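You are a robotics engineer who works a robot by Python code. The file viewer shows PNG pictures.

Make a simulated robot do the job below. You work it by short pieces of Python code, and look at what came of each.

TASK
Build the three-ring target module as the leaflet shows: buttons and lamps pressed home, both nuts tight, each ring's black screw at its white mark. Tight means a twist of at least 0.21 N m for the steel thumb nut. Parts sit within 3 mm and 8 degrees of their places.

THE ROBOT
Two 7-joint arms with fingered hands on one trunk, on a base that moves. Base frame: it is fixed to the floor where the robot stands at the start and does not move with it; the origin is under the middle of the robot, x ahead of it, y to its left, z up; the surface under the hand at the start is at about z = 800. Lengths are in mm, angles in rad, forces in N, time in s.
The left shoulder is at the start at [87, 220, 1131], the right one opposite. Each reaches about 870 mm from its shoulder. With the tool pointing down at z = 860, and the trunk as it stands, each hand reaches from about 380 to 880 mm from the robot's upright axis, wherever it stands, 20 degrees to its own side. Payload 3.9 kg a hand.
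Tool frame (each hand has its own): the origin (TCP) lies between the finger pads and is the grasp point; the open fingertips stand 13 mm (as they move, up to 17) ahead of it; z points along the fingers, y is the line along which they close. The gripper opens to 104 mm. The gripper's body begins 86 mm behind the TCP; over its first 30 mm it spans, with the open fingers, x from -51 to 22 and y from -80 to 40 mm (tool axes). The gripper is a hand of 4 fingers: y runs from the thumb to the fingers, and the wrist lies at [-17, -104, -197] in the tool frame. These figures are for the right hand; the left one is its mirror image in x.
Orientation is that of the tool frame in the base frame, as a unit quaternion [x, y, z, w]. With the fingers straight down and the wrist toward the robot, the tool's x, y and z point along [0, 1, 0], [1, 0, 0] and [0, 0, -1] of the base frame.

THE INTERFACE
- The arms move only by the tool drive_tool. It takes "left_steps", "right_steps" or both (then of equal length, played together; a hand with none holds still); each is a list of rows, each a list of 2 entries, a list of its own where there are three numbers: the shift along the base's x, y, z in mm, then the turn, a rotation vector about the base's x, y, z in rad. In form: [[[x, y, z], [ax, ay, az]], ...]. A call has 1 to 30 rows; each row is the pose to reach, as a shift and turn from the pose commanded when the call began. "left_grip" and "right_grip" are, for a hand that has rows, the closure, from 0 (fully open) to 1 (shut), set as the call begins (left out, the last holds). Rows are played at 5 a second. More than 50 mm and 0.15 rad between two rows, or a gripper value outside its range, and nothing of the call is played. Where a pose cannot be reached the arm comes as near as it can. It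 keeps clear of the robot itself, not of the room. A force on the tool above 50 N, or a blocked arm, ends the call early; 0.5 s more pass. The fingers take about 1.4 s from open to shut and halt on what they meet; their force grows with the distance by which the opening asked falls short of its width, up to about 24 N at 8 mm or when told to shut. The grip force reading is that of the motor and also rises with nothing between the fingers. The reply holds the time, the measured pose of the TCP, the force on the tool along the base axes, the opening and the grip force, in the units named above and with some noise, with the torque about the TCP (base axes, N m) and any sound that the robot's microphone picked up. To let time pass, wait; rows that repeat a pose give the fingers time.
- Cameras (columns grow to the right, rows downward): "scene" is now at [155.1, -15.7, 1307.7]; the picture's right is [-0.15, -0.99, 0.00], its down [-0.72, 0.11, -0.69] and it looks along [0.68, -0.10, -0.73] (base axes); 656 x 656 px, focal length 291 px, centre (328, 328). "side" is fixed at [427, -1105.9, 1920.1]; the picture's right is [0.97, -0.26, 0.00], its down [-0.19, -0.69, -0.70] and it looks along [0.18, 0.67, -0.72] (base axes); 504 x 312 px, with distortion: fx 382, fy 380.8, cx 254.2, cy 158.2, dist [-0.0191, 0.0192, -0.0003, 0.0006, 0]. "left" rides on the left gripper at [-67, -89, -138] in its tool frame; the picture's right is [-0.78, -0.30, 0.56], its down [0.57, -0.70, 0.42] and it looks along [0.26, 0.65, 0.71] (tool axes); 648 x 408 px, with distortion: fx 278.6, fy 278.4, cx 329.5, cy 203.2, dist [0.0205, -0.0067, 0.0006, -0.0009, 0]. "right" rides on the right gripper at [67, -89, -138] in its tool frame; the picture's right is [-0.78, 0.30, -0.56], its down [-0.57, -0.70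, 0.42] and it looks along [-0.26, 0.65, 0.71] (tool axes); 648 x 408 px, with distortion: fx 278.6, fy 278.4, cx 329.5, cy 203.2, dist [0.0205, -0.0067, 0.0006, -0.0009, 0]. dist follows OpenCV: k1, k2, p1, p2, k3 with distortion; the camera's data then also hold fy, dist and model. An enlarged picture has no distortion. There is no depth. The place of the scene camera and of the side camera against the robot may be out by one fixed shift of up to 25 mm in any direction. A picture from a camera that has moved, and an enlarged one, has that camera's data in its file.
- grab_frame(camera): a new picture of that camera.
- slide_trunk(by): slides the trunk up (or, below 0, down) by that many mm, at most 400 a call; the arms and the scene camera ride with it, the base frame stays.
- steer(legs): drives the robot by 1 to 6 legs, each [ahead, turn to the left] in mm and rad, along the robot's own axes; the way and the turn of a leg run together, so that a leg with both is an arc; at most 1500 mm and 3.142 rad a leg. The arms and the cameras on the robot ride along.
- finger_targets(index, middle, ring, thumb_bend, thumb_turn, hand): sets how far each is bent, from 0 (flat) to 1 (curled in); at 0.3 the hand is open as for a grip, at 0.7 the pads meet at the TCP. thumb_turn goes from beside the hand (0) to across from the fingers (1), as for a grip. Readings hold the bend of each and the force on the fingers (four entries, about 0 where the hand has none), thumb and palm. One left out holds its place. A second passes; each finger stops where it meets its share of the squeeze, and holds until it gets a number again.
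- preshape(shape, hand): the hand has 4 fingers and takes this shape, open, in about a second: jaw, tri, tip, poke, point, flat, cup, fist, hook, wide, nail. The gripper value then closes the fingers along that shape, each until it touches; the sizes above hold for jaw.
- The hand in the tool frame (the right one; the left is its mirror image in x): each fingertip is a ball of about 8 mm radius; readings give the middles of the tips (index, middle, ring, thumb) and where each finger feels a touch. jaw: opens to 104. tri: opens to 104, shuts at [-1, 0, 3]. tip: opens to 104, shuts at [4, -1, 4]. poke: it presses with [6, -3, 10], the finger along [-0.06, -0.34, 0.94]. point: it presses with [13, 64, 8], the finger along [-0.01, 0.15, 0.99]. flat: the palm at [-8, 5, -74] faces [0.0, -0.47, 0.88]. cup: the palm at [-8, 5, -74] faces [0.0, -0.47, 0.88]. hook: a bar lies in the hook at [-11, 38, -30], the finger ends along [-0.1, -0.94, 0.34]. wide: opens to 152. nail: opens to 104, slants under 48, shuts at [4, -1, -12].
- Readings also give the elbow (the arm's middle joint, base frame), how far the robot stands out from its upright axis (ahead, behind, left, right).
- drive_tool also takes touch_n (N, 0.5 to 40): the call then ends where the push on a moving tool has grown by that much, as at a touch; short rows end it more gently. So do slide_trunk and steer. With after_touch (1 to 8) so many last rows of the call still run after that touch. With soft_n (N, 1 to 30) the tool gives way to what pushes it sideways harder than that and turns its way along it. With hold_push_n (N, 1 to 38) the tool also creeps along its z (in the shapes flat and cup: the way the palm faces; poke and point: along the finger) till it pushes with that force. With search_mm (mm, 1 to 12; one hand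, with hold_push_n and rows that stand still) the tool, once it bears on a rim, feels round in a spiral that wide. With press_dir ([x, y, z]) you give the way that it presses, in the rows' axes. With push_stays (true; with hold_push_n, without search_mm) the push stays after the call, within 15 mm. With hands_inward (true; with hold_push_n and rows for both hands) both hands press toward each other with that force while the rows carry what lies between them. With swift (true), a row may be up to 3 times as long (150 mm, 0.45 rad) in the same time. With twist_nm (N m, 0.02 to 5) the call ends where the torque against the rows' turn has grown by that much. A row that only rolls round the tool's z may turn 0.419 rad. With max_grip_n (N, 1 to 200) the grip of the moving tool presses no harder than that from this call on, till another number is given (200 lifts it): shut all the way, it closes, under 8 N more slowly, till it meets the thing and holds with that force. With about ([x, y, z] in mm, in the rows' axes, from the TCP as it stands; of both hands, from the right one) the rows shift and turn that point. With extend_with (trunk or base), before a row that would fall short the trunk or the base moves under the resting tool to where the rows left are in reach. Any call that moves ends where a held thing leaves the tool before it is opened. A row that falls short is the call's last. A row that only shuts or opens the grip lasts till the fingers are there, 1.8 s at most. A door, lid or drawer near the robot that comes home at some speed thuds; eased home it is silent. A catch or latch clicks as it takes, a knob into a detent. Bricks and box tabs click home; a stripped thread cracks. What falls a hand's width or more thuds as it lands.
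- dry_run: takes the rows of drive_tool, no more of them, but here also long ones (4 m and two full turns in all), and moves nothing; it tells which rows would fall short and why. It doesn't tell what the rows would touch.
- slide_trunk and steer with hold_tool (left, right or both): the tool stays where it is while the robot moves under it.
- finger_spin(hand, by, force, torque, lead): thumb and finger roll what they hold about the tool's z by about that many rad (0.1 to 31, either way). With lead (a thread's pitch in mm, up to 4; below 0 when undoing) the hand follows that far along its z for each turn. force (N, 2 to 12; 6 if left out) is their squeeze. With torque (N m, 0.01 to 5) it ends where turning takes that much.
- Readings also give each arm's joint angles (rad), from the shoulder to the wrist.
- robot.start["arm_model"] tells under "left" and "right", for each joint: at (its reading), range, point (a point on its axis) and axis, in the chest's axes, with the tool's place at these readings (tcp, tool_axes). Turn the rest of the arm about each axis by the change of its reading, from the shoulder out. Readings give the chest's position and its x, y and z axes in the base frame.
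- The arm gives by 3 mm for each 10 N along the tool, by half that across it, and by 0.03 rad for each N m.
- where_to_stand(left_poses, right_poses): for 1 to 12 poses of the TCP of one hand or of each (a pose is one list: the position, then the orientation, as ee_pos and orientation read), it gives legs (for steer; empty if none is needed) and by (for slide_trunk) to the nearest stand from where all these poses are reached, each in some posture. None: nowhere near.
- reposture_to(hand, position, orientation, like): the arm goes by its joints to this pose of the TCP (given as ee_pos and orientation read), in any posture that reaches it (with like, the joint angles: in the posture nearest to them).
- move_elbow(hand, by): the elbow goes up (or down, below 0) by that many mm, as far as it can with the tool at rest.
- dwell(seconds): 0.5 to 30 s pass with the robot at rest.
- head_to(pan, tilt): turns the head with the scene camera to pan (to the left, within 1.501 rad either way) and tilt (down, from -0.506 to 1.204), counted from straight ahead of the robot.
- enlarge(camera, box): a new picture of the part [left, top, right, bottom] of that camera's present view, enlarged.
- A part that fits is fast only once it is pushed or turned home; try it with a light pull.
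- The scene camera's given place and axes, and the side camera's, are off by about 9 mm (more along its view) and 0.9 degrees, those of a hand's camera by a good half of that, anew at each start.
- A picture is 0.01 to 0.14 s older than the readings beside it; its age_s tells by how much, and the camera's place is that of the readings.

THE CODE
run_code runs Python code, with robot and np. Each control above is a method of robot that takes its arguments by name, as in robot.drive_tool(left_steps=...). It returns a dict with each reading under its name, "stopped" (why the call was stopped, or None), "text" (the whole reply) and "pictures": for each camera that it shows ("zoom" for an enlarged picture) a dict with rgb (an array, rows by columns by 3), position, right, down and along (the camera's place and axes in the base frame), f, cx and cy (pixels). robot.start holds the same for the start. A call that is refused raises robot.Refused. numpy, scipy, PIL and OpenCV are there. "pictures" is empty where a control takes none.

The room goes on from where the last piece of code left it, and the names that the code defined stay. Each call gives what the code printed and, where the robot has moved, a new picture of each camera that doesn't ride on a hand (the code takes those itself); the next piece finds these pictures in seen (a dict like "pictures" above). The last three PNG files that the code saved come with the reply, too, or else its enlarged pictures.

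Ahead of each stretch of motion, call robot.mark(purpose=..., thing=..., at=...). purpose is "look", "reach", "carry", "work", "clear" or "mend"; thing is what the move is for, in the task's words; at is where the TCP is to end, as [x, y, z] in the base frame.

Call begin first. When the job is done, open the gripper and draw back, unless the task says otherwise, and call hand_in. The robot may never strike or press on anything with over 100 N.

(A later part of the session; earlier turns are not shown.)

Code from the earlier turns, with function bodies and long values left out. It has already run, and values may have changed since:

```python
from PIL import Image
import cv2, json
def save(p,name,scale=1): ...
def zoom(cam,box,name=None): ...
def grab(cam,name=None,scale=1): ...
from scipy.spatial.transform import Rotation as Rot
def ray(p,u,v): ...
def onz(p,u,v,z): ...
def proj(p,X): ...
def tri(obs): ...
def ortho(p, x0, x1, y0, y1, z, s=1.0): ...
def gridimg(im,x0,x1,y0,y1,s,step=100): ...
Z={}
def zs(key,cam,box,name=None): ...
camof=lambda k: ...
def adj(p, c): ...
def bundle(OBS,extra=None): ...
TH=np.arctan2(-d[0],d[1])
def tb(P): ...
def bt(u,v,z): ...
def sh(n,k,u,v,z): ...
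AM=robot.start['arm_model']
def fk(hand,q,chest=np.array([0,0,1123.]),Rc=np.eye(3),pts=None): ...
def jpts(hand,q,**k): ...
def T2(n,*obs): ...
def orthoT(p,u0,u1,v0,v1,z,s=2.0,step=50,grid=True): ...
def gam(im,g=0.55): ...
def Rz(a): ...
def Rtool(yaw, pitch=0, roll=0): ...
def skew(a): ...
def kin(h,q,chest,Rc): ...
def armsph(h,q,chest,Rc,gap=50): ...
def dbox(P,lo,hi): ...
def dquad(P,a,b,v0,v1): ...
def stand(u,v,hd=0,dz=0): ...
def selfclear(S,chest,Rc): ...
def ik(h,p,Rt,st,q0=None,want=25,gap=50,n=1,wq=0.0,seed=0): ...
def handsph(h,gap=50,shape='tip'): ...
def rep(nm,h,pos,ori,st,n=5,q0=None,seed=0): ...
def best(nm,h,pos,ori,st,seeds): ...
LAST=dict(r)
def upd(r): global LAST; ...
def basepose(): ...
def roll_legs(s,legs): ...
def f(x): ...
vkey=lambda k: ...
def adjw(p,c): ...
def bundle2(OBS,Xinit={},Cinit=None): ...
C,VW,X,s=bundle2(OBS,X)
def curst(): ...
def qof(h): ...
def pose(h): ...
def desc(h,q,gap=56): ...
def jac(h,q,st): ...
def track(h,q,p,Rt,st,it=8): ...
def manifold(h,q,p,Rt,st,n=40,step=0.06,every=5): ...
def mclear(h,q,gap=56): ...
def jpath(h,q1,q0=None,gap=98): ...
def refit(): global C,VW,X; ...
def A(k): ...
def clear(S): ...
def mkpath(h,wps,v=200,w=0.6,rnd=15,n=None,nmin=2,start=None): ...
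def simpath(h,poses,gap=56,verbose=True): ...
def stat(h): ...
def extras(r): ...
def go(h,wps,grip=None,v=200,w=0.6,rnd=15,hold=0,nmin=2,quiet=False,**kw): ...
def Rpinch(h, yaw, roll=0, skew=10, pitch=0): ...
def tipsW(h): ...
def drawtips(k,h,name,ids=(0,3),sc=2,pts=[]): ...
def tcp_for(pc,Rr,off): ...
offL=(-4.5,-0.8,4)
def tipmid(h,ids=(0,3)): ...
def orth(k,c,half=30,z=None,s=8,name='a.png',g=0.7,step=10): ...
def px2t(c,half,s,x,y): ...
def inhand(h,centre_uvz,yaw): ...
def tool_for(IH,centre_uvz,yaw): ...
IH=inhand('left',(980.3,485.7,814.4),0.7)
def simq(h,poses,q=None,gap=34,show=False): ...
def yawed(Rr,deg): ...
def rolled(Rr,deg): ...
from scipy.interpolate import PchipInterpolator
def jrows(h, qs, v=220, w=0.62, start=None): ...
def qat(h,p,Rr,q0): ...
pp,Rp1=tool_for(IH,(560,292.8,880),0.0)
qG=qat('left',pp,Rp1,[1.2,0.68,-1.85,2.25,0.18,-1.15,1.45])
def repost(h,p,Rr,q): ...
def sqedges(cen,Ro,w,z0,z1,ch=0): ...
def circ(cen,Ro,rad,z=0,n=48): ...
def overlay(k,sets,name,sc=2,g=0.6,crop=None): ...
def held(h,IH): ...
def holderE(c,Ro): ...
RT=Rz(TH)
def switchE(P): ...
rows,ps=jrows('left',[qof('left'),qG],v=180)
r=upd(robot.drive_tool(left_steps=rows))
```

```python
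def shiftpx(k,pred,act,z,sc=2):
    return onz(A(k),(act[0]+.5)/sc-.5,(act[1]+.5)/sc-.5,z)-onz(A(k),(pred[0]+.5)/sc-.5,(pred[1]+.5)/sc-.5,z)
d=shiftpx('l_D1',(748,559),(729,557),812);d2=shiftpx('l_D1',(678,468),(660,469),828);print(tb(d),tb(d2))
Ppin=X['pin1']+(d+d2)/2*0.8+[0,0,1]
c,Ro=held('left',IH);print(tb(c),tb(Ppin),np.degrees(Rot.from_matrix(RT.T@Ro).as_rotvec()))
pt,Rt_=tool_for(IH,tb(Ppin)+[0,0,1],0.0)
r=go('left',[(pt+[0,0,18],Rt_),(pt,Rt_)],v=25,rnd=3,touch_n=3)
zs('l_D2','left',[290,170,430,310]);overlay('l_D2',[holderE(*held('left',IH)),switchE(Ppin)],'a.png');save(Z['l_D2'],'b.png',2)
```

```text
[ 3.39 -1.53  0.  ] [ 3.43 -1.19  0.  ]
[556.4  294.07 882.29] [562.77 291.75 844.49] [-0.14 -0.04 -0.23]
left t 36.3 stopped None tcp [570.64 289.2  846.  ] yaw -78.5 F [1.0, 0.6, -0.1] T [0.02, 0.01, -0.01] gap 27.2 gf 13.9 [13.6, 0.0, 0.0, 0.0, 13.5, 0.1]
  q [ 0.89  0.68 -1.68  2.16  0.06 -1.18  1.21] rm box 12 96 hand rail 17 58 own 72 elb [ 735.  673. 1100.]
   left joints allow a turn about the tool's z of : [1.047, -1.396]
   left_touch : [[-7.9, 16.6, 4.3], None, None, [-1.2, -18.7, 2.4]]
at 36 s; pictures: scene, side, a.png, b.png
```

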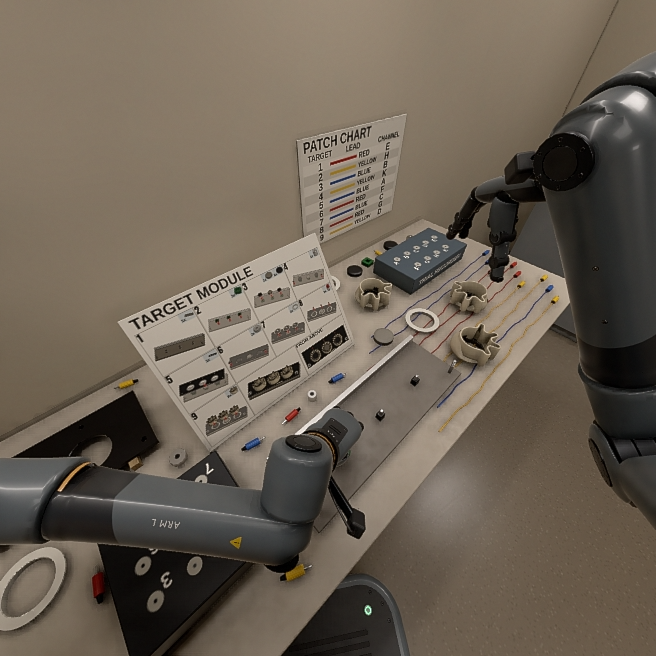

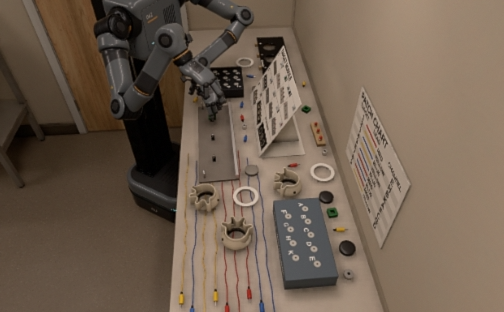

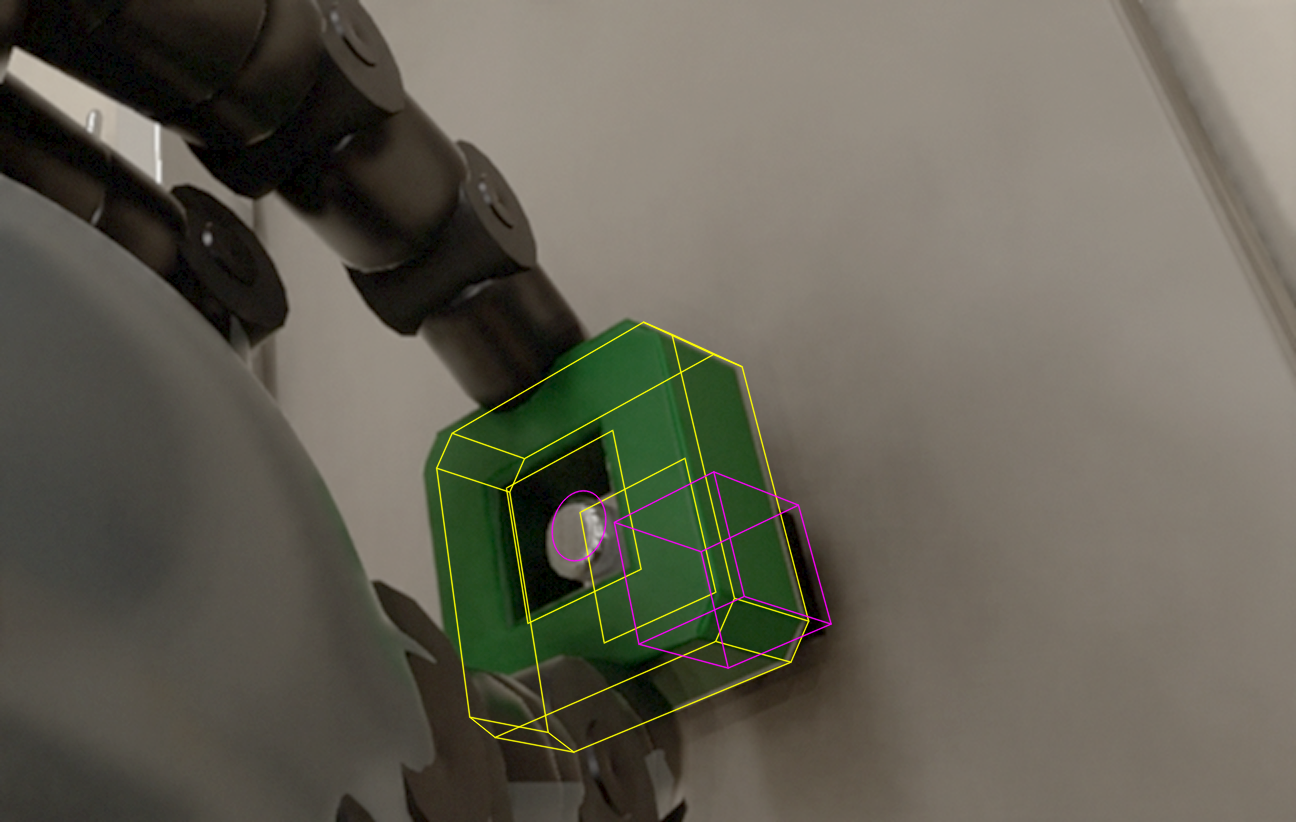

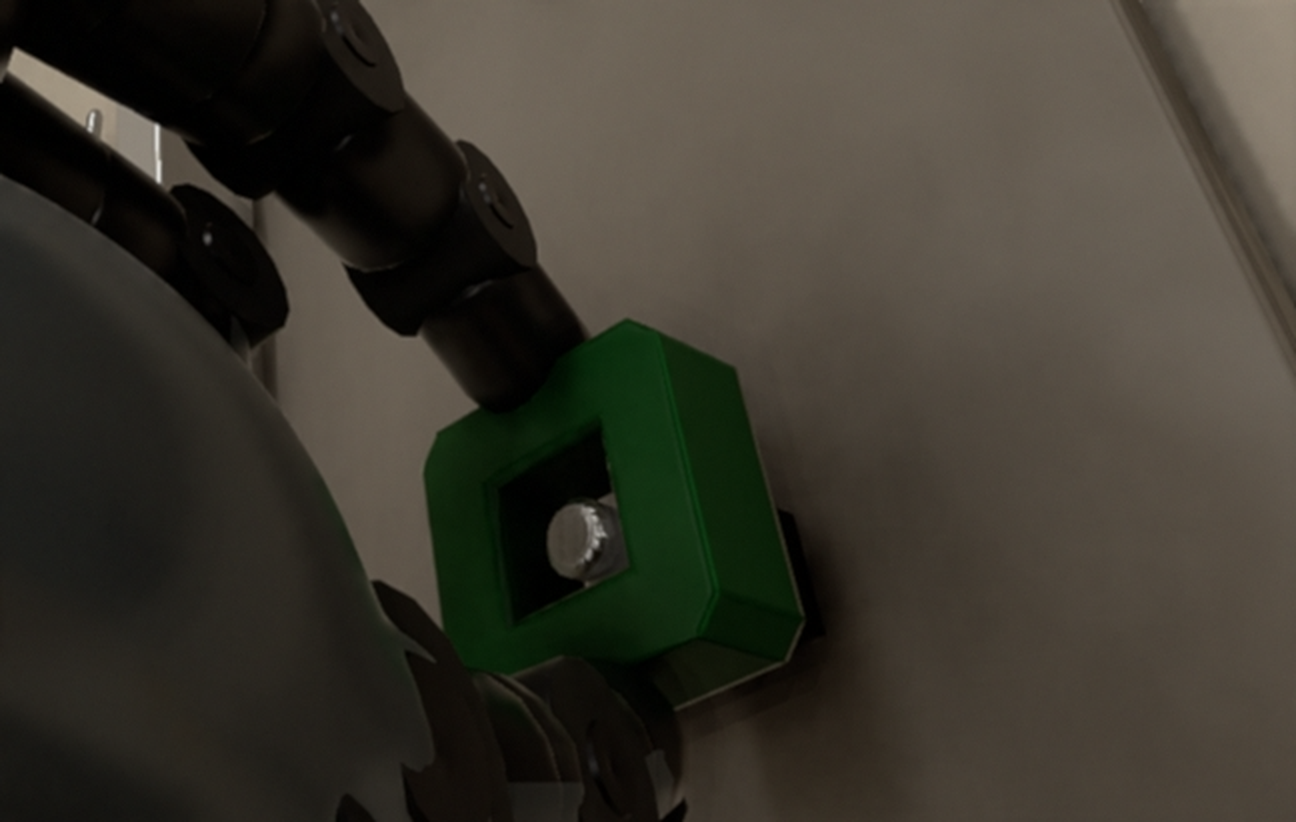

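```python
def rel(h,uvz): return pose(h)[0]+bt(*uvz)
r=go('left',[(rel('left',(-1.7,1.7,-0.5)),None),(rel('left',(-1.7,1.7,-21)),None)],v=12,rnd=0,touch_n=4)
print(tb(held('left',IH)[0]))
zs('l_D3','left',[290,170,430,310]);overlay('l_D3',[holderE(*held('left',IH)),switchE(Ppin)],'a.png')
```

```text
left t 37.6 stopped stopped in row 4 (left hand): the force on the tool changed by as much as was asked; the commanded pose now lies on the row's line, as far along as the tool got tcp [568.96 291.57 845.2 ] yaw -78.5 F [0.0, 0.0, 0.7] T [-0.04, 0.01, 0.0] gap 27.5 gf 14.2 [13.7, 0.1, 0.0, 0.0, 14.2, 0.1]
  q [ 0.88  0.68 -1.68  2.16  0.05 -1.18  1.21] rm box 12 94 hand rail 15 58 own 71 elb [ 734.  674. 1098.]
   left joints allow a turn about the tool's z of : [1.047, -1.396]
   stopped in row 4 (left hand) : the force on the tool changed by as much as was asked; the commanded pose now lies on the row's line, as far along as the tool got
   left_touch : [[-8.1, 16.0, 4.3], None, None, [-1.8, -17.6, 3.3]]
[563.   293.18 842.53]
at 38 s; pictures: scene, side, a.png
```

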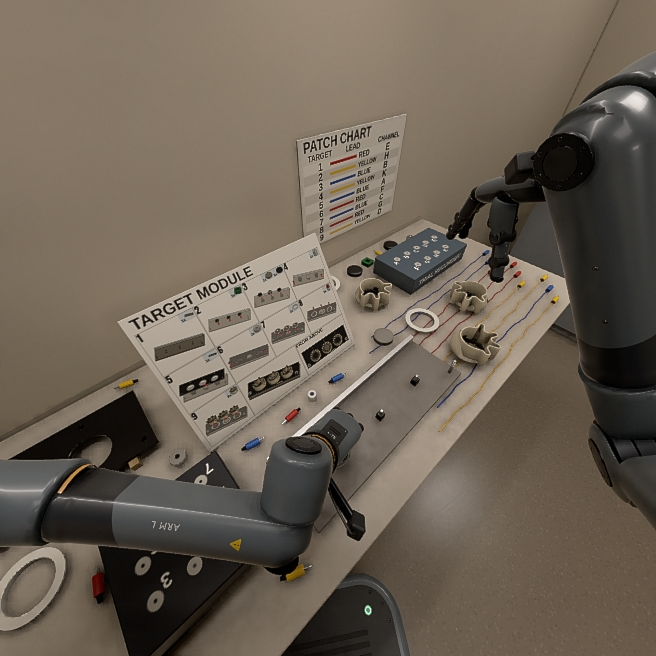

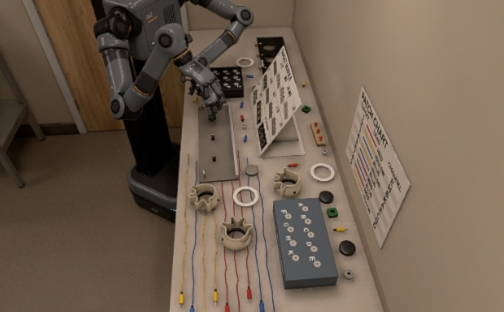

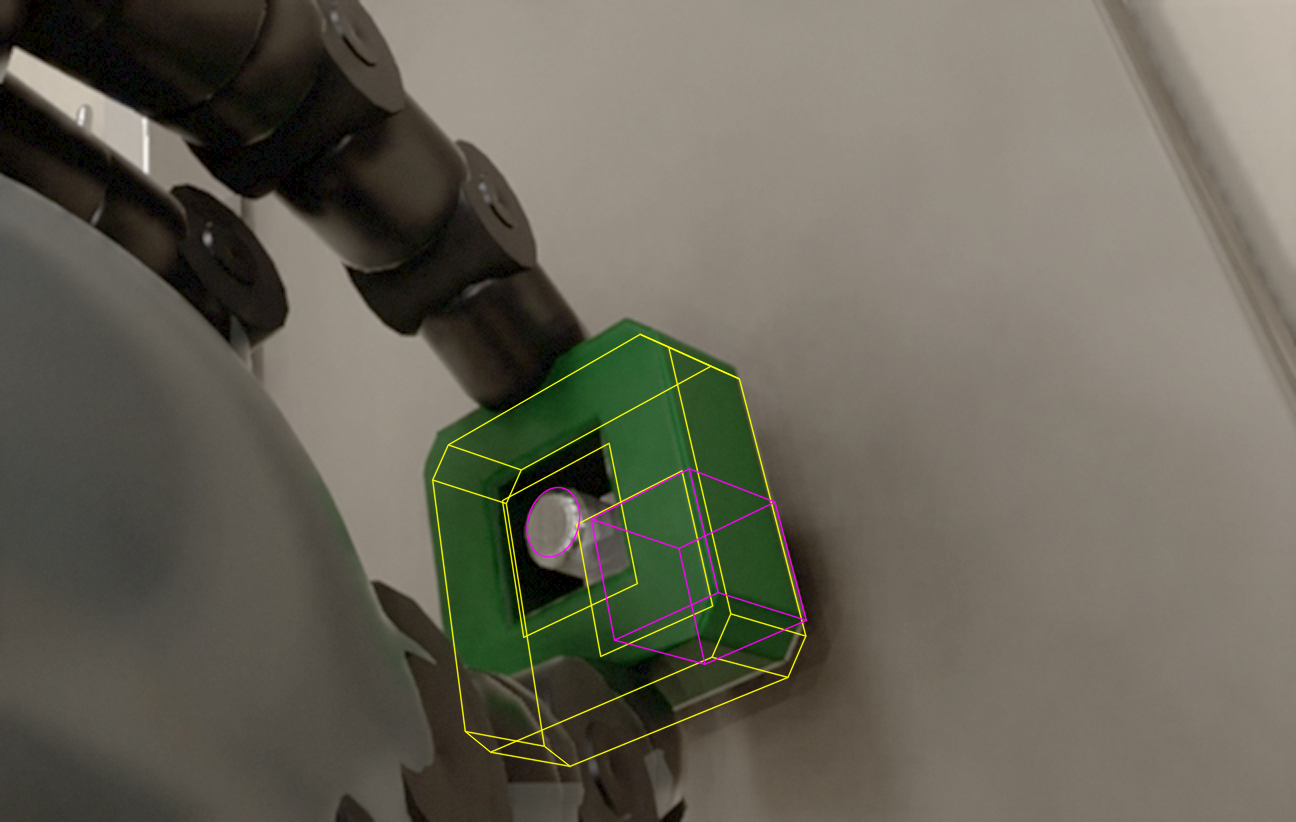

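```python
Z0=[[0,0,0],[0,0,0]]
robot.mark(purpose='work',thing='green holder',at=[float(a) for a in rel('left',(0,0,-18))])
r=upd(robot.drive_tool(left_steps=[Z0]*3,hold_push_n=6,search_mm=2,press_dir=[0,0,-1]));stat('left');extras(r)
print(tb(held('left',IH)[0]))
zs('l_D4','left',[290,170,430,310]);overlay('l_D4',[holderE(*held('left',IH)),switchE(Ppin)],'a.png')
```

```text
left t 41.9 stopped stopped in row 3 (left hand): it sank and bears again, or is held from two sides; the commanded pose is now the measured one tcp [568.82 292.46 829.  ] yaw -78.5 F [-0.8, 0.1, 1.2] T [0.04, 0.05, -0.02] gap 27.5 gf 14.2 [14.1, 0.0, 0.1, 0.0, 14.6, 0.0]
  q [ 0.85  0.67 -1.7   2.11  0.   -1.15  1.22] rm box 12 77 hand rail 15 44 own 74 elb [ 729.  677. 1088.]
   left joints allow a turn about the tool's z of : [1.222, -1.571]
   the left tool went since the first touch : [-0.5, 0.4, -16.2]
   stopped in row 3 (left hand) : it sank and bears again, or is held from two sides; the commanded pose is now the measured one
   left_mean force : [-0.06, 0.85, 2.09]
   left_touch : [[-8.2, 15.5, 3.6], None, None, [-1.3, -17.9, 2.9]]
   right_mean force : [-0.03, 0.15, 0.04]
[562.88 294.05 826.3 ]
at 42 s; pictures: scene, side, a.png
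```

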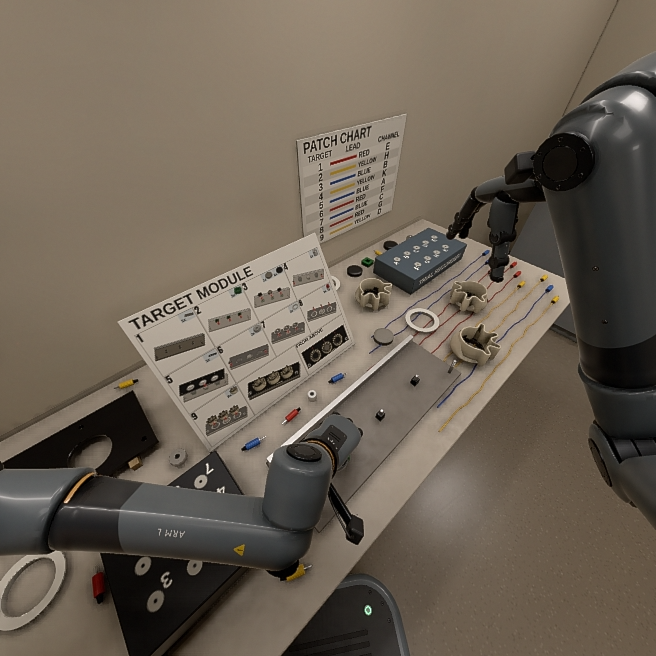

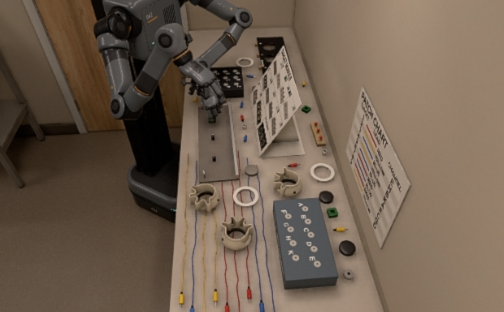

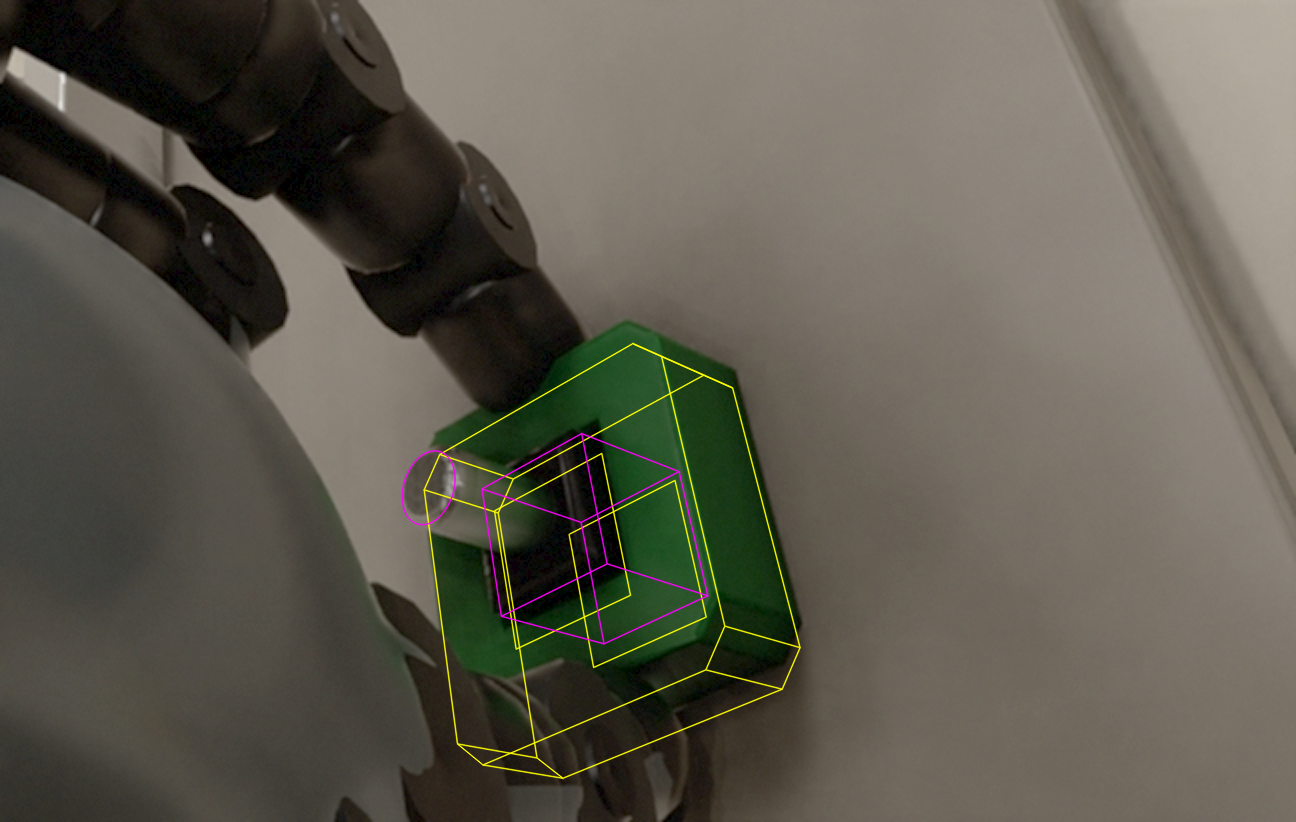

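```python
MOUNT={}
for h,k,t in (('left','l_1',(-66.8,-89.4,-138.3)),('right','r_1',(66.8,-89.4,-138.3))):
    M=np.array([Z[k]['right'],Z[k]['down'],Z[k]['along']]).T;Rm=np.array(AM[h]['tool_axes'])@M
    u_,s_,vt=np.linalg.svd(Rm);MOUNT[h]=(np.array(t),u_@vt)
TP={}
def toolfromcam(h,p):
    M=np.array([p['right'],p['down'],p['along']]).T;u_,s_,vt=np.linalg.svd(M);Rr=u_@vt@MOUNT[h][1].T
    return np.array(p['position'])-Rr@MOUNT[h][0],Rr
def pose(h):
    if h not in TP: TP[h]=toolfromcam(h,robot.grab_frame(camera=h)['pictures'][h])
    return TP[h][0].copy(),TP[h][1].copy()
def upd(r):
    global LAST
    LAST={k:v for k,v in r.items() if k!='pictures'};TP.clear()
    return r
for h in('left','right'):
    p,Rr=pose(h);print(h,tb(p),tb(LAST[h+'_ee_pos']),tb(kin(h,qof(h),*curst())[2]),np.degrees(Rot.from_matrix(Rr@Rot.from_quat(LAST[h+'_orientation']).as_matrix().T).as_rotvec()))
pC6,RC6=toolfromcam('left',Z['l_C6']);print('at grasp',tb(pC6))
Rg2=Rpinch('left',-136,35);pg2=tcp_for(bt(999.3,333.2,811.8),Rg2,offL)
q2=qat('left',pg2,Rg2,[0.9,0.76,-1.4,0.73,-0.18,0.72,0.44]);print(q2,desc('left',q2,46))
IH2=(np.array(offL)+Rg2.T@np.array([0,0,2.6]),Rg2.T@Rz(TH+np.radians(-46)))
pq,Rq=tool_for(IH2,(563,168,826),0)
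q=ik('left',pq,Rq,curst(),q0=np.array([0.9,0.5,-1.6,1.8,0.1,-1.0,0.6]),want=0)[0]['q']
for qq in manifold('left',q,pq,Rq,curst(),n=32,every=8): print(qq,desc('left',qq)[22:])
```

```text
left [568.2  289.92 828.2 ] [568.82 292.46 829.  ] [568.59 291.51 828.59] [ 0.12  0.02 -0.03]
right [ 559.17    8.96 1150.71] [ 561.53    7.66 1150.  ] [ 560.29    7.63 1149.26] [-0.03  0.12  0.03]
at grasp [985.95 484.57 816.09]
[ 0.93  0.75 -1.48  0.69 -0.21  0.75  0.53] tcp [1000.  332.  818.] arm wall 14 17 hand prop 11 15 own 193 elb [ 748.  680. 1123.]
[ 1.84 -0.13 -2.28  1.68  0.58 -1.13  1.86] rm table 15 111 hand rail 17 70 own 89 elb [ 606.  417. 1269.]
[ 1.57  0.01 -2.13  1.66  0.4  -1.27  1.62] rm table 12 102 hand rail 17 70 own 117 elb [ 655.  450. 1212.]
[ 1.29  0.11 -1.96  1.63  0.2  -1.36  1.36] rm table 12 92 hand rail 17 70 own 112 elb [ 675.  491. 1145.]
[ 1.01  0.14 -1.76  1.59 -0.02 -1.39  1.11] rm table 12 85 hand rail 17 70 own 108 elb [ 665.  532. 1079.]
[ 0.74  0.12 -1.56  1.54 -0.24 -1.36  0.86] rm box 7 71 hand rail 17 70 own 81 elb [ 628.  569. 1023.]
[ 0.47  0.04 -1.37  1.5  -0.46 -1.28  0.63] rm box 5 47 hand rail 17 70 own 37 elb [571. 597. 982.]
[ 0.22 -0.09 -1.18  1.45 -0.69 -1.16  0.42] rm box 5 53 hand rail 17 70 own -6 elb [500. 613. 962.]
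[-0.03 -0.25 -1.01  1.41 -0.91 -0.99  0.23] rm table 5 88 hand rail 17 70 own -39 elb [424. 615. 965.]
at 42 s; pictures: none, as the robot has not moved
```

```python
def jrows(h,qs,v=220,w=0.62,end=None):
    qs=np.array(qs);L=np.r_[0,np.cumsum(np.linalg.norm(np.diff(qs,axis=0),axis=1)**0.7+1e-6)]
    F=PchipInterpolator(L,qs);ss=np.linspace(0,L[-1],200);K=[kin(h,F(s),*curst())[2:] for s in ss]
    dt=[max(np.linalg.norm(K[i+1][0]-K[i][0])/v,Rot.from_matrix(K[i+1][1]@K[i][1].T).magnitude()/w,np.abs(F(ss[i+1])-F(ss[i])).max()/1.2) for i in range(199)]
    T=np.r_[0,np.cumsum(dt)];n=int(np.ceil(T[-1]/0.2))+2
    vel=np.minimum(1,np.minimum(np.arange(1,n+1),np.arange(n,0,-1))/2.5);fr=np.cumsum(vel)/vel.sum();tt=fr*T[-1]
    P0,Rs=K[0];poses=[kin(h,F(s),*curst())[2:] for s in np.interp(tt,T,ss)]
    Pt,Rtr=pose(h);dP=P0-Pt;dR=Rot.from_matrix(Rs@Rtr.T).as_rotvec()
    rows=[[[float(a) for a in p-P0+dP*f],[float(a) for a in (Rot.from_rotvec(dR*f)*Rot.from_matrix(Rr@Rs.T)).as_rotvec()]] for (p,Rr),f in zip(poses,fr)]
    return rows,poses
p,Rc=pose('left');qA=qof('left');qB=qat('left',p+[0,0,55],Rc,qA)
qC=qat('left',bt(705,410,905),Rc,[0.85,1.45,-1.65,2.3,-0.25,-0.5,1.35])
qD=np.array([0.55,1.92,-1.38,2.28,-0.42,0.05,1.25])
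qE=qat('left',bt(900,585,915),Rpinch('left',-118,25),[0.7,1.6,-1.4,1.7,-0.25,0.4,0.9])
qF=qat('left',bt(1003,490,880),Rg2,[0.8,1.1,-1.45,1.1,-0.25,0.6,0.6])
print(qC,qE,qF)
rows,ps=jrows('left',[qA,qB,qC,qD,qE,qF]);o=simq('left',ps,gap=50,show=True);print(len(rows),o)
print(robot.dry_run(left_steps=rows)['text'])
```

```text
[ 1.09  1.41 -1.81  2.43  0.11 -0.72  1.17] [ 0.51  1.81 -1.27  1.88 -0.06  0.43  0.64] [ 0.78  1.27 -1.36  1.16 -0.21  0.81  0.5 ]
[ 0.87  0.67 -1.67  2.15  0.04 -1.19  1.21] tcp [569. 289. 845.] arm box 12 95 hand rail 15 58 own 69 elb [ 732.  673. 1094.]
[ 0.91  0.7  -1.63  2.24  0.12 -1.25  1.18] tcp [568. 290. 879.] arm box 12 128 hand rail 13 86 own 67 elb [ 740.  672. 1108.]
[ 0.93  0.84 -1.62  2.33  0.12 -1.18  1.13] tcp [594. 310. 896.] arm box 12 137 hand rail 10 83 own 74 elb [ 751.  703. 1131.]
[ 0.92  0.99 -1.62  2.37  0.12 -1.09  1.09] tcp [626. 337. 895.] arm box 12 138 hand rail 10 70 own 85 elb [ 755.  741. 1152.]
[ 0.91  1.14 -1.61  2.41  0.14 -0.98  1.06] tcp [657. 365. 896.] arm box 12 141 hand box 10 66 own 94 elb [ 752.  779. 1176.]
[ 0.89  1.3  -1.6   2.44  0.16 -0.85  1.04] tcp [687. 394. 900.] arm box 12 146 hand box 10 54 own 107 elb [ 742.  816. 1203.]
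[ 0.86  1.47 -1.57  2.44  0.16 -0.68  1.04] tcp [719. 420. 910.] arm leaf 15 128 hand leaf 15 56 own 130 elb [ 725.  851. 1233.]
[ 0.78  1.63 -1.52  2.43  0.04 -0.48  1.09] tcp [748. 449. 919.] arm leaf 15 120 hand leaf 15 38 own 143 elb [ 702.  881. 1259.]
[ 0.69  1.76 -1.48  2.39 -0.14 -0.3   1.16] tcp [767. 487. 921.] arm leaf 15 128 hand leaf 15 27 own 154 elb [ 678.  902. 1284.]
[ 0.61  1.87 -1.44  2.34 -0.32 -0.12  1.22] tcp [774. 526. 916.] arm leaf 15 145 hand leaf 15 36 own 170 elb [ 659.  913. 1306.]
[ 0.61  1.92 -1.44  2.28 -0.42  0.05  1.24] tcp [775. 552. 911.] arm leaf 15 156 hand leaf 15 50 own 192 elb [ 650.  916. 1318.]
[ 0.59  1.9  -1.39  2.17 -0.29  0.21  1.05] tcp [808. 561. 913.] arm leaf 15 149 hand leaf 15 48 own 240 elb [ 654.  914. 1314.]
[ 0.59  1.87 -1.37  2.06 -0.15  0.3   0.83] tcp [849. 568. 916.] arm leaf 15 150 hand leaf 12 53 own 263 elb [ 659.  913. 1308.]
[ 0.58  1.83 -1.35  1.93 -0.05  0.4   0.65] tcp [890. 580. 917.] arm wall 14 147 hand leaf 12 67 own 264 elb [ 665.  910. 1298.]
[ 0.59  1.75 -1.34  1.75 -0.04  0.52  0.57] tcp [929. 590. 909.] arm wall 14 108 hand plate 10 85 own 265 elb [ 677.  904. 1279.]
[ 0.63  1.6  -1.34  1.55 -0.06  0.63  0.52] tcp [964. 570. 902.] arm wall 14 69 hand wall 0 74 own 263 elb [ 698.  886. 1247.]
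[ 0.7   1.45 -1.35  1.37 -0.11  0.72  0.49] tcp [988. 536. 894.] arm wall 14 40 hand wall 0 47 own 257 elb [ 718.  860. 1217.]
[ 0.77  1.33 -1.38  1.24 -0.16  0.78  0.48] tcp [999. 506. 885.] arm wall 14 21 hand wall 0 31 own 249 elb [ 733.  833. 1198.]
[ 0.8   1.28 -1.4   1.17 -0.18  0.81  0.48] tcp [1003.  490.  880.] arm wall 14 14 hand wall 0 25 own 245 elb [ 739.  817. 1191.]
19 {'q': array([ 0.8 ,  1.28, -1.4 ,  1.17, -0.18,  0.81,  0.48]), 'emax': np.float64(0.1), 'clear': 14, 'own': 67, 'dq': np.float64(0.23)}
every row is in reach
left fingertips at the last pose, as now bent (base frame): [[1048.0, 323.0, 874.0], [1056.0, 356.0, 933.0], [1067.0, 350.0, 949.0], [1085.0, 349.0, 875.0]]
at 42 s; pictures: scene, side
```

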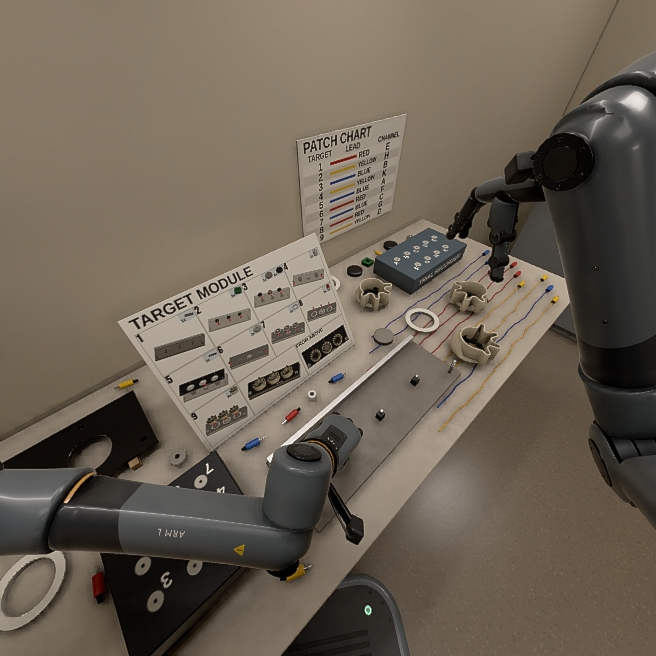

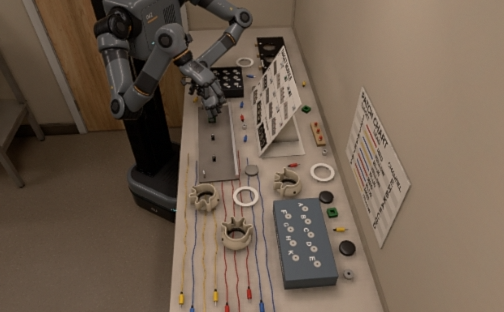

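```python
qF=qat('left',bt(980,520,890),Rg2,qF)
rows,ps=jrows('left',[qA,qB,qC,qD,qE,qF]);print(simq('left',ps,gap=50))
robot.mark(purpose='clear',thing='green holder',at=[float(a) for a in rel('left',(0,0,55))])
r=upd(robot.drive_tool(left_steps=[Z0],left_grip=0.54));print(r['left_finger_gap'],r['left_finger forces'])
robot.mark(purpose='reach',thing='green holder',at=[float(a) for a in pg2])
r=upd(robot.drive_tool(left_steps=rows));stat('left');extras(r)
L=grab('left','a.png',1.6);zs('sc_E1','scene',[290,400,400,510],'b.png')
```

```text
{'q': array([ 0.74,  1.41, -1.38,  1.34, -0.15,  0.77,  0.44]), 'emax': np.float64(0.1), 'clear': 27, 'own': 67, 'dq': np.float64(0.22)}
47.1 [0.0, 0.1, 0.1, 0.0, 0.1, 0.1]
left t 47.7 stopped None tcp [979.89 521.92 891.01] yaw -127.7 F [0.5, -0.1, -0.3] T [-0.03, -0.04, -0.03] gap 47.1 gf 0.1 [0.1, 0.1, 0.0, 0.0, 0.1, 0.0]
  q [ 0.6   1.38 -1.16  1.3  -0.31  0.81  0.53] rm wall 14 36 hand wall 0 47 own 254 elb [ 718.  854. 1194.]
   left joints allow a turn about the tool's z of : [3.665, -2.443]
at 48 s; pictures: scene, side, a.png, b.png
```

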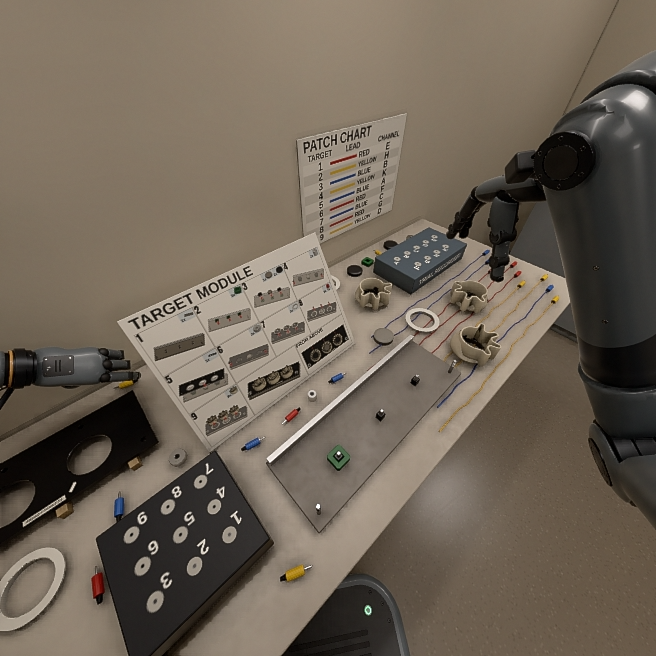

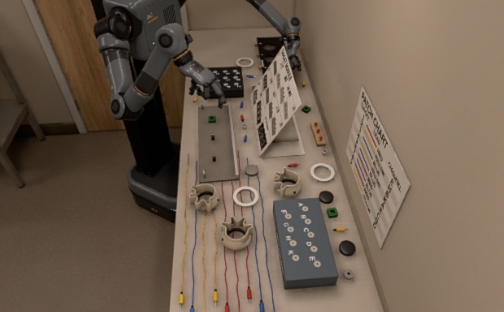

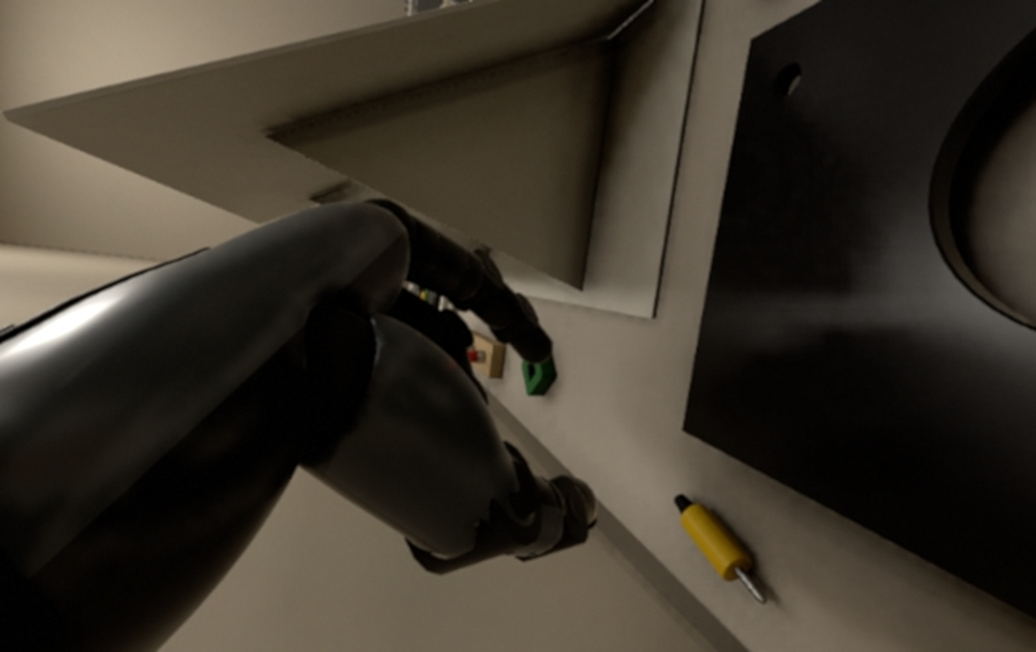

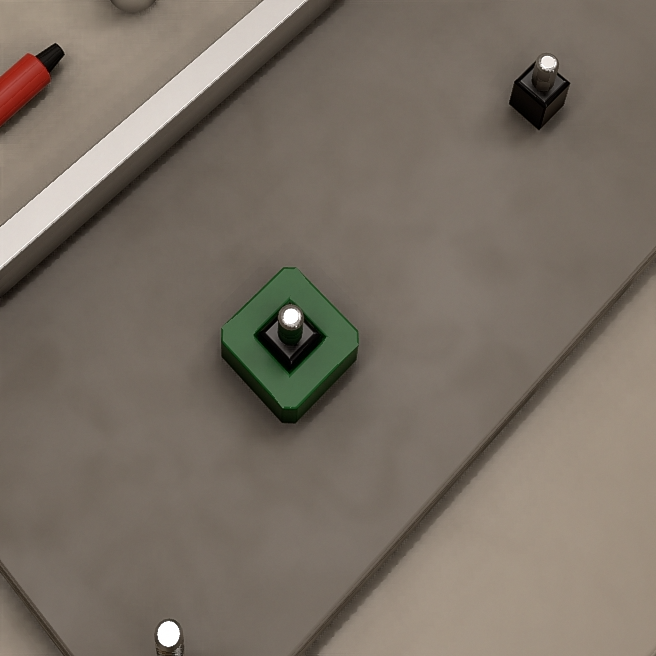

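```python
Rg2=Rpinch('left',-136,36);offL=(-4.5,-1.2,3.5);pg2=tcp_for(bt(999.3,333.2,812.5),Rg2,offL)
wps=[(bt(1000,450,865),Rg2),(pg2+[0,0,24],Rg2)]
rows,ps=mkpath('left',wps,v=120);o=simq('left',ps,gap=47,show=True);print(o)
if o['clear']>=10:
    r=go('left',wps,v=120);print(tb(tipsW('left')))
    zs('l_F1','left',[280,150,480,350]);zs('sd_F1','side',[275,65,345,125])
    E=holderE(bt(999.3,333.2,814.4),Rz(TH+np.radians(-46)))
    overlay('l_F1',[E],'a.png');drawtips('sd_F1','left','b.png',pts=[bt(999.3,333.2,814.4)])
```

```text
[ 0.61  1.36 -1.17  1.29 -0.31  0.8   0.53] tcp [982. 514. 888.] arm wall 14 36 hand wall 0 47 own 253 elb [ 720.  850. 1190.]
[ 0.64  1.31 -1.18  1.25 -0.33  0.79  0.55] tcp [986. 499. 883.] arm wall 14 32 hand wall 0 43 own 249 elb [ 725.  839. 1182.]
[ 0.68  1.25 -1.2   1.19 -0.34  0.79  0.55] tcp [992. 479. 876.] arm wall 14 27 hand wall 0 37 own 244 elb [ 731.  824. 1172.]
[ 0.71  1.18 -1.22  1.13 -0.35  0.78  0.56] tcp [997. 460. 869.] arm wall 14 23 hand wall 0 33 own 238 elb [ 737.  807. 1163.]
[ 0.74  1.13 -1.24  1.08 -0.36  0.77  0.57] tcp [999. 440. 863.] arm wall 14 20 hand wall 0 30 own 233 elb [ 741.  791. 1155.]
[ 0.77  1.07 -1.26  1.04 -0.37  0.76  0.59] tcp [1000.  419.  859.] arm wall 14 20 hand wall 0 30 own 227 elb [ 745.  776. 1149.]
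[ 0.8   1.02 -1.28  1.   -0.38  0.75  0.6 ] tcp [1000.  398.  855.] arm wall 14 20 hand prop 12 26 own 222 elb [ 748.  759. 1144.]
[ 0.83  0.96 -1.29  0.94 -0.38  0.74  0.61] tcp [1000.  378.  851.] arm wall 14 20 hand prop 11 23 own 216 elb [ 750.  742. 1139.]
[ 0.86  0.9  -1.31  0.88 -0.38  0.74  0.62] tcp [1000.  357.  847.] arm wall 14 20 hand prop 11 22 own 209 elb [ 751.  723. 1133.]
[ 0.89  0.84 -1.32  0.82 -0.38  0.74  0.62] tcp [1000.  340.  844.] arm wall 14 20 hand prop 11 21 own 203 elb [ 751.  706. 1129.]
[ 0.9   0.81 -1.33  0.79 -0.38  0.74  0.62] tcp [1000.  332.  842.] arm wall 14 20 hand prop 11 21 own 200 elb [ 751.  698. 1127.]
{'q': array([ 0.9 ,  0.81, -1.33,  0.79, -0.38,  0.74,  0.62]), 'emax': np.float64(0.0), 'clear': 20, 'own': 200, 'dq': np.float64(0.06)}
left t 50.5 stopped None tcp [999.91 330.1  842.02] yaw -127.8 F [0.0, -0.2, 0.5] T [0.03, 0.02, 0.03] gap 47.1 gf 0.0 [0.0, 0.1, 0.1, 0.1, 0.1, 0.1]
  q [ 0.9   0.81 -1.32  0.78 -0.39  0.75  0.63] ] arm wall 14 19 hand prop 11 22 own 199 elb [ 750.  696. 1127.]
   left joints allow a turn about the tool's z of : [4.189, -1.745]
[[ 977.01  308.03  835.31]
 [ 990.66  347.77  885.08]
 [1003.81  345.06  902.11]
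 [1021.37  354.17  836.23]]
at 50 s; pictures: scene, side, a.png, b.png
```

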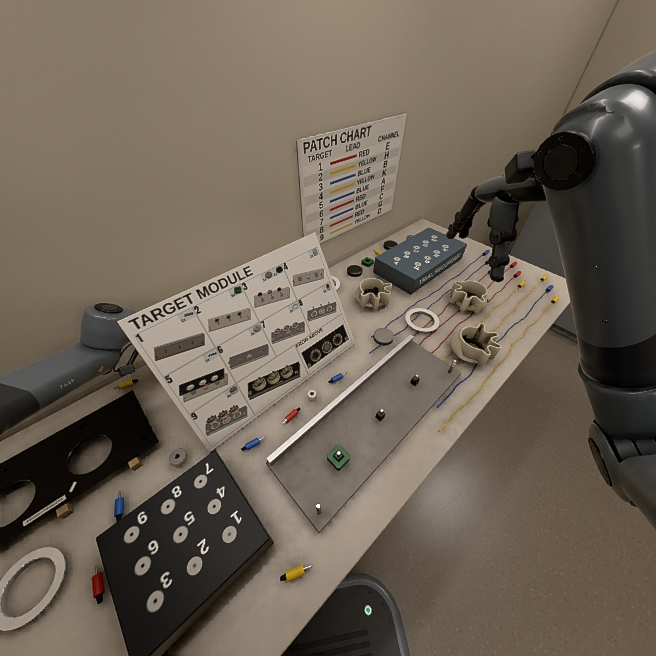

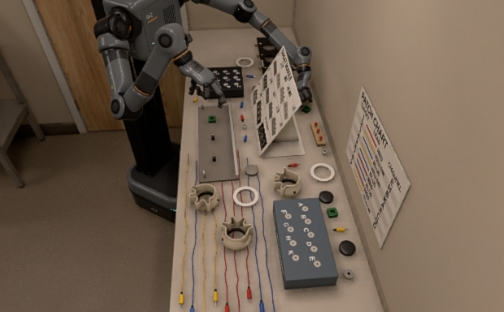

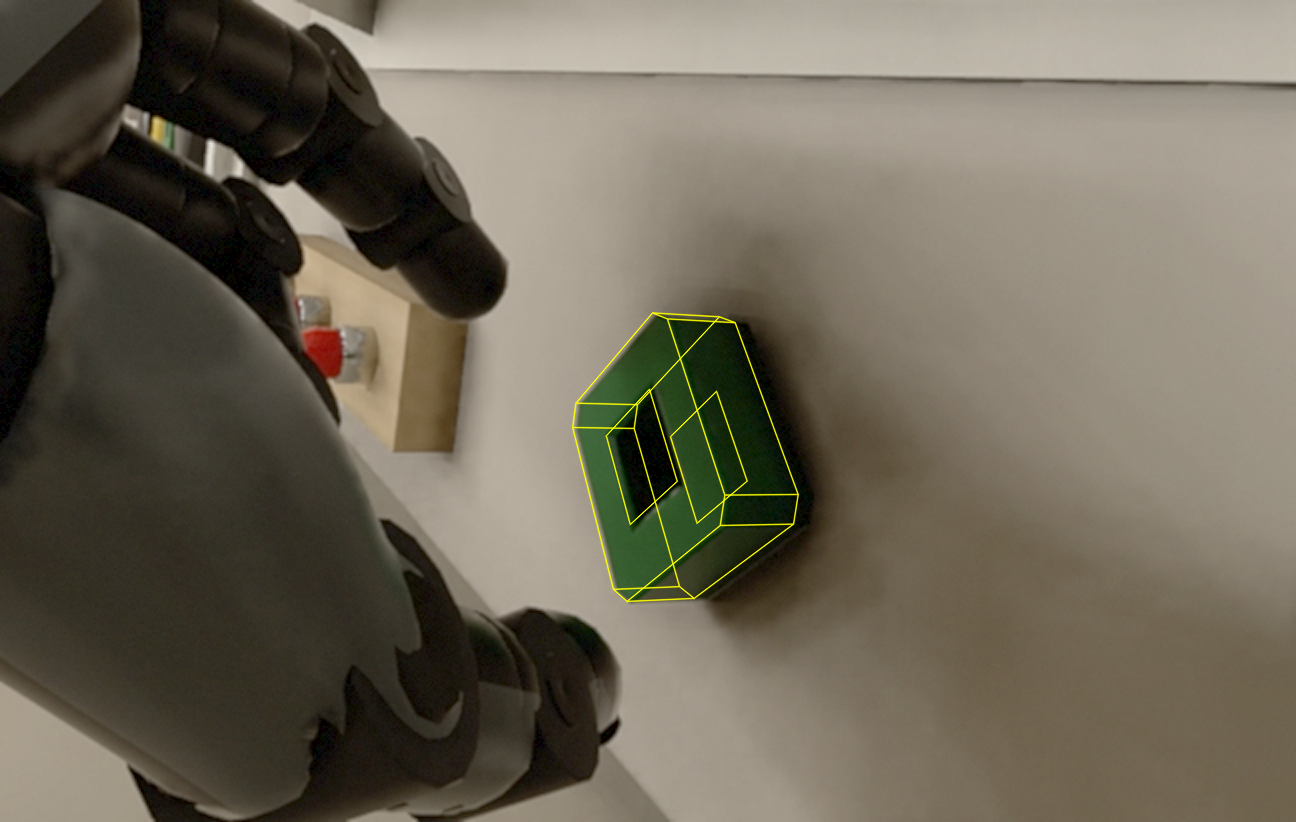

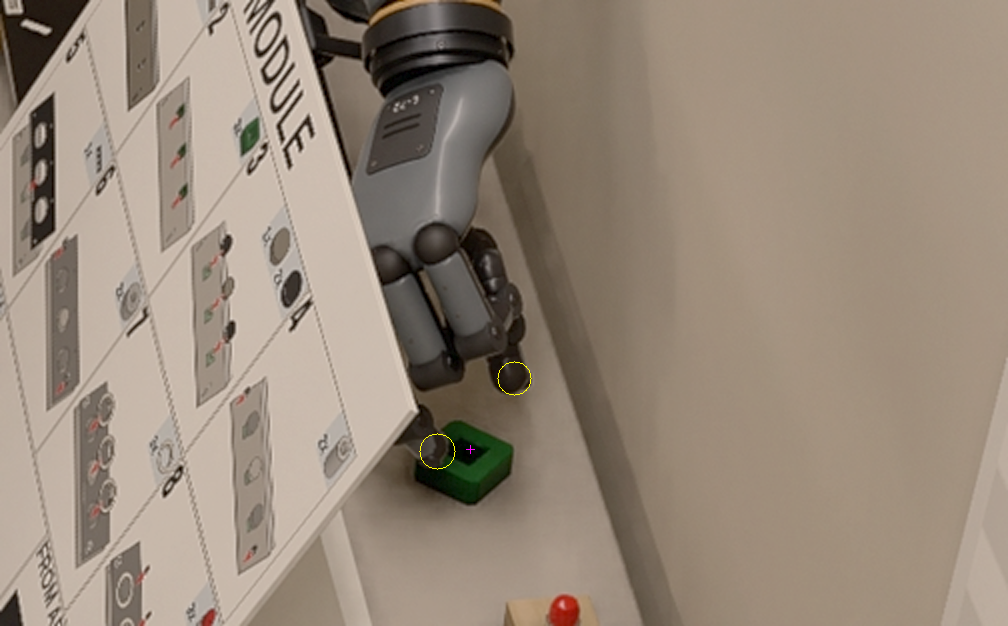

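```python
d=bt(999.3,333.4,810.8)-tipmid('left');print(tb(d));p,Rc=pose('left')
r=go('left',[(p+d*[1,1,0.3],Rc),(p+d,Rc)],v=25,rnd=2,touch_n=3);print(tb(tipsW('left')))
zs('l_F2','left',[280,150,480,350]);overlay('l_F2',[E],'b.png')
if tipmid('left')[2]<814.5:
    r=upd(robot.drive_tool(left_steps=[Z0],left_grip=1.0));stat('left');extras(r);print(r['left_fingertips'])
zs('l_F3','left',[290,170,430,310]);overlay('l_F3',[E],'a.png');zs('sd_F3','side',[275,80,345,125],'c.png')
```

```text
[  0.11   2.3  -24.97]
left t 52.5 stopped None tcp [1000.71  333.    814.81] yaw -127.8 F [0.1, 0.4, 1.3] T [0.0, -0.08, 0.02] gap 47.3 gf 0.1 [0.0, 0.0, 0.0, 0.1, 0.9, 0.0]
  q [ 0.88  0.73 -1.32  0.66 -0.36  0.78  0.56] ] arm wall 14 18 hand prop 11 15 own 188 elb [ 742.  680. 1111.]
   left joints allow a turn about the tool's z of : [0.698, -1.745]
   left_touch : [None, None, None, [-3.6, -36.2, 13.3]]
[[ 977.82  310.94  808.  ]
 [ 991.39  350.56  857.89]
 [1004.51  347.81  874.93]
 [1023.15  356.86  809.34]]
left t 53.6 stopped None tcp [1000.3   332.59  814.86] yaw -127.9 F [-0.5, -0.2, 1.4] T [-0.01, 0.04, -0.03] gap 27.5 gf 9.6 [5.3, 0.1, 0.0, 0.1, 4.0, 0.1]
  q [ 0.88  0.73 -1.32  0.66 -0.36  0.78  0.56] ] arm wall 14 17 hand prop 11 16 own 188 elb [ 742.  680. 1111.]
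   left joints allow a turn about the tool's z of : [0.698, -1.745]
   left_mean force : [-0.21, -0.16, 0.79]
   left_touch : [[-8.6, 15.9, 6.3], None, None, [-1.1, -20.0, 3.1]]
   right_mean force : [0.01, 0.0, 0.18]
[[-8.1, 19.0, 5.2], [10.6, -3.7, -46.1], [30.6, -7.8, -53.4], [0.7, -25.3, 3.0]]
at 54 s; pictures: scene, side, b.png, a.png, c.png
```

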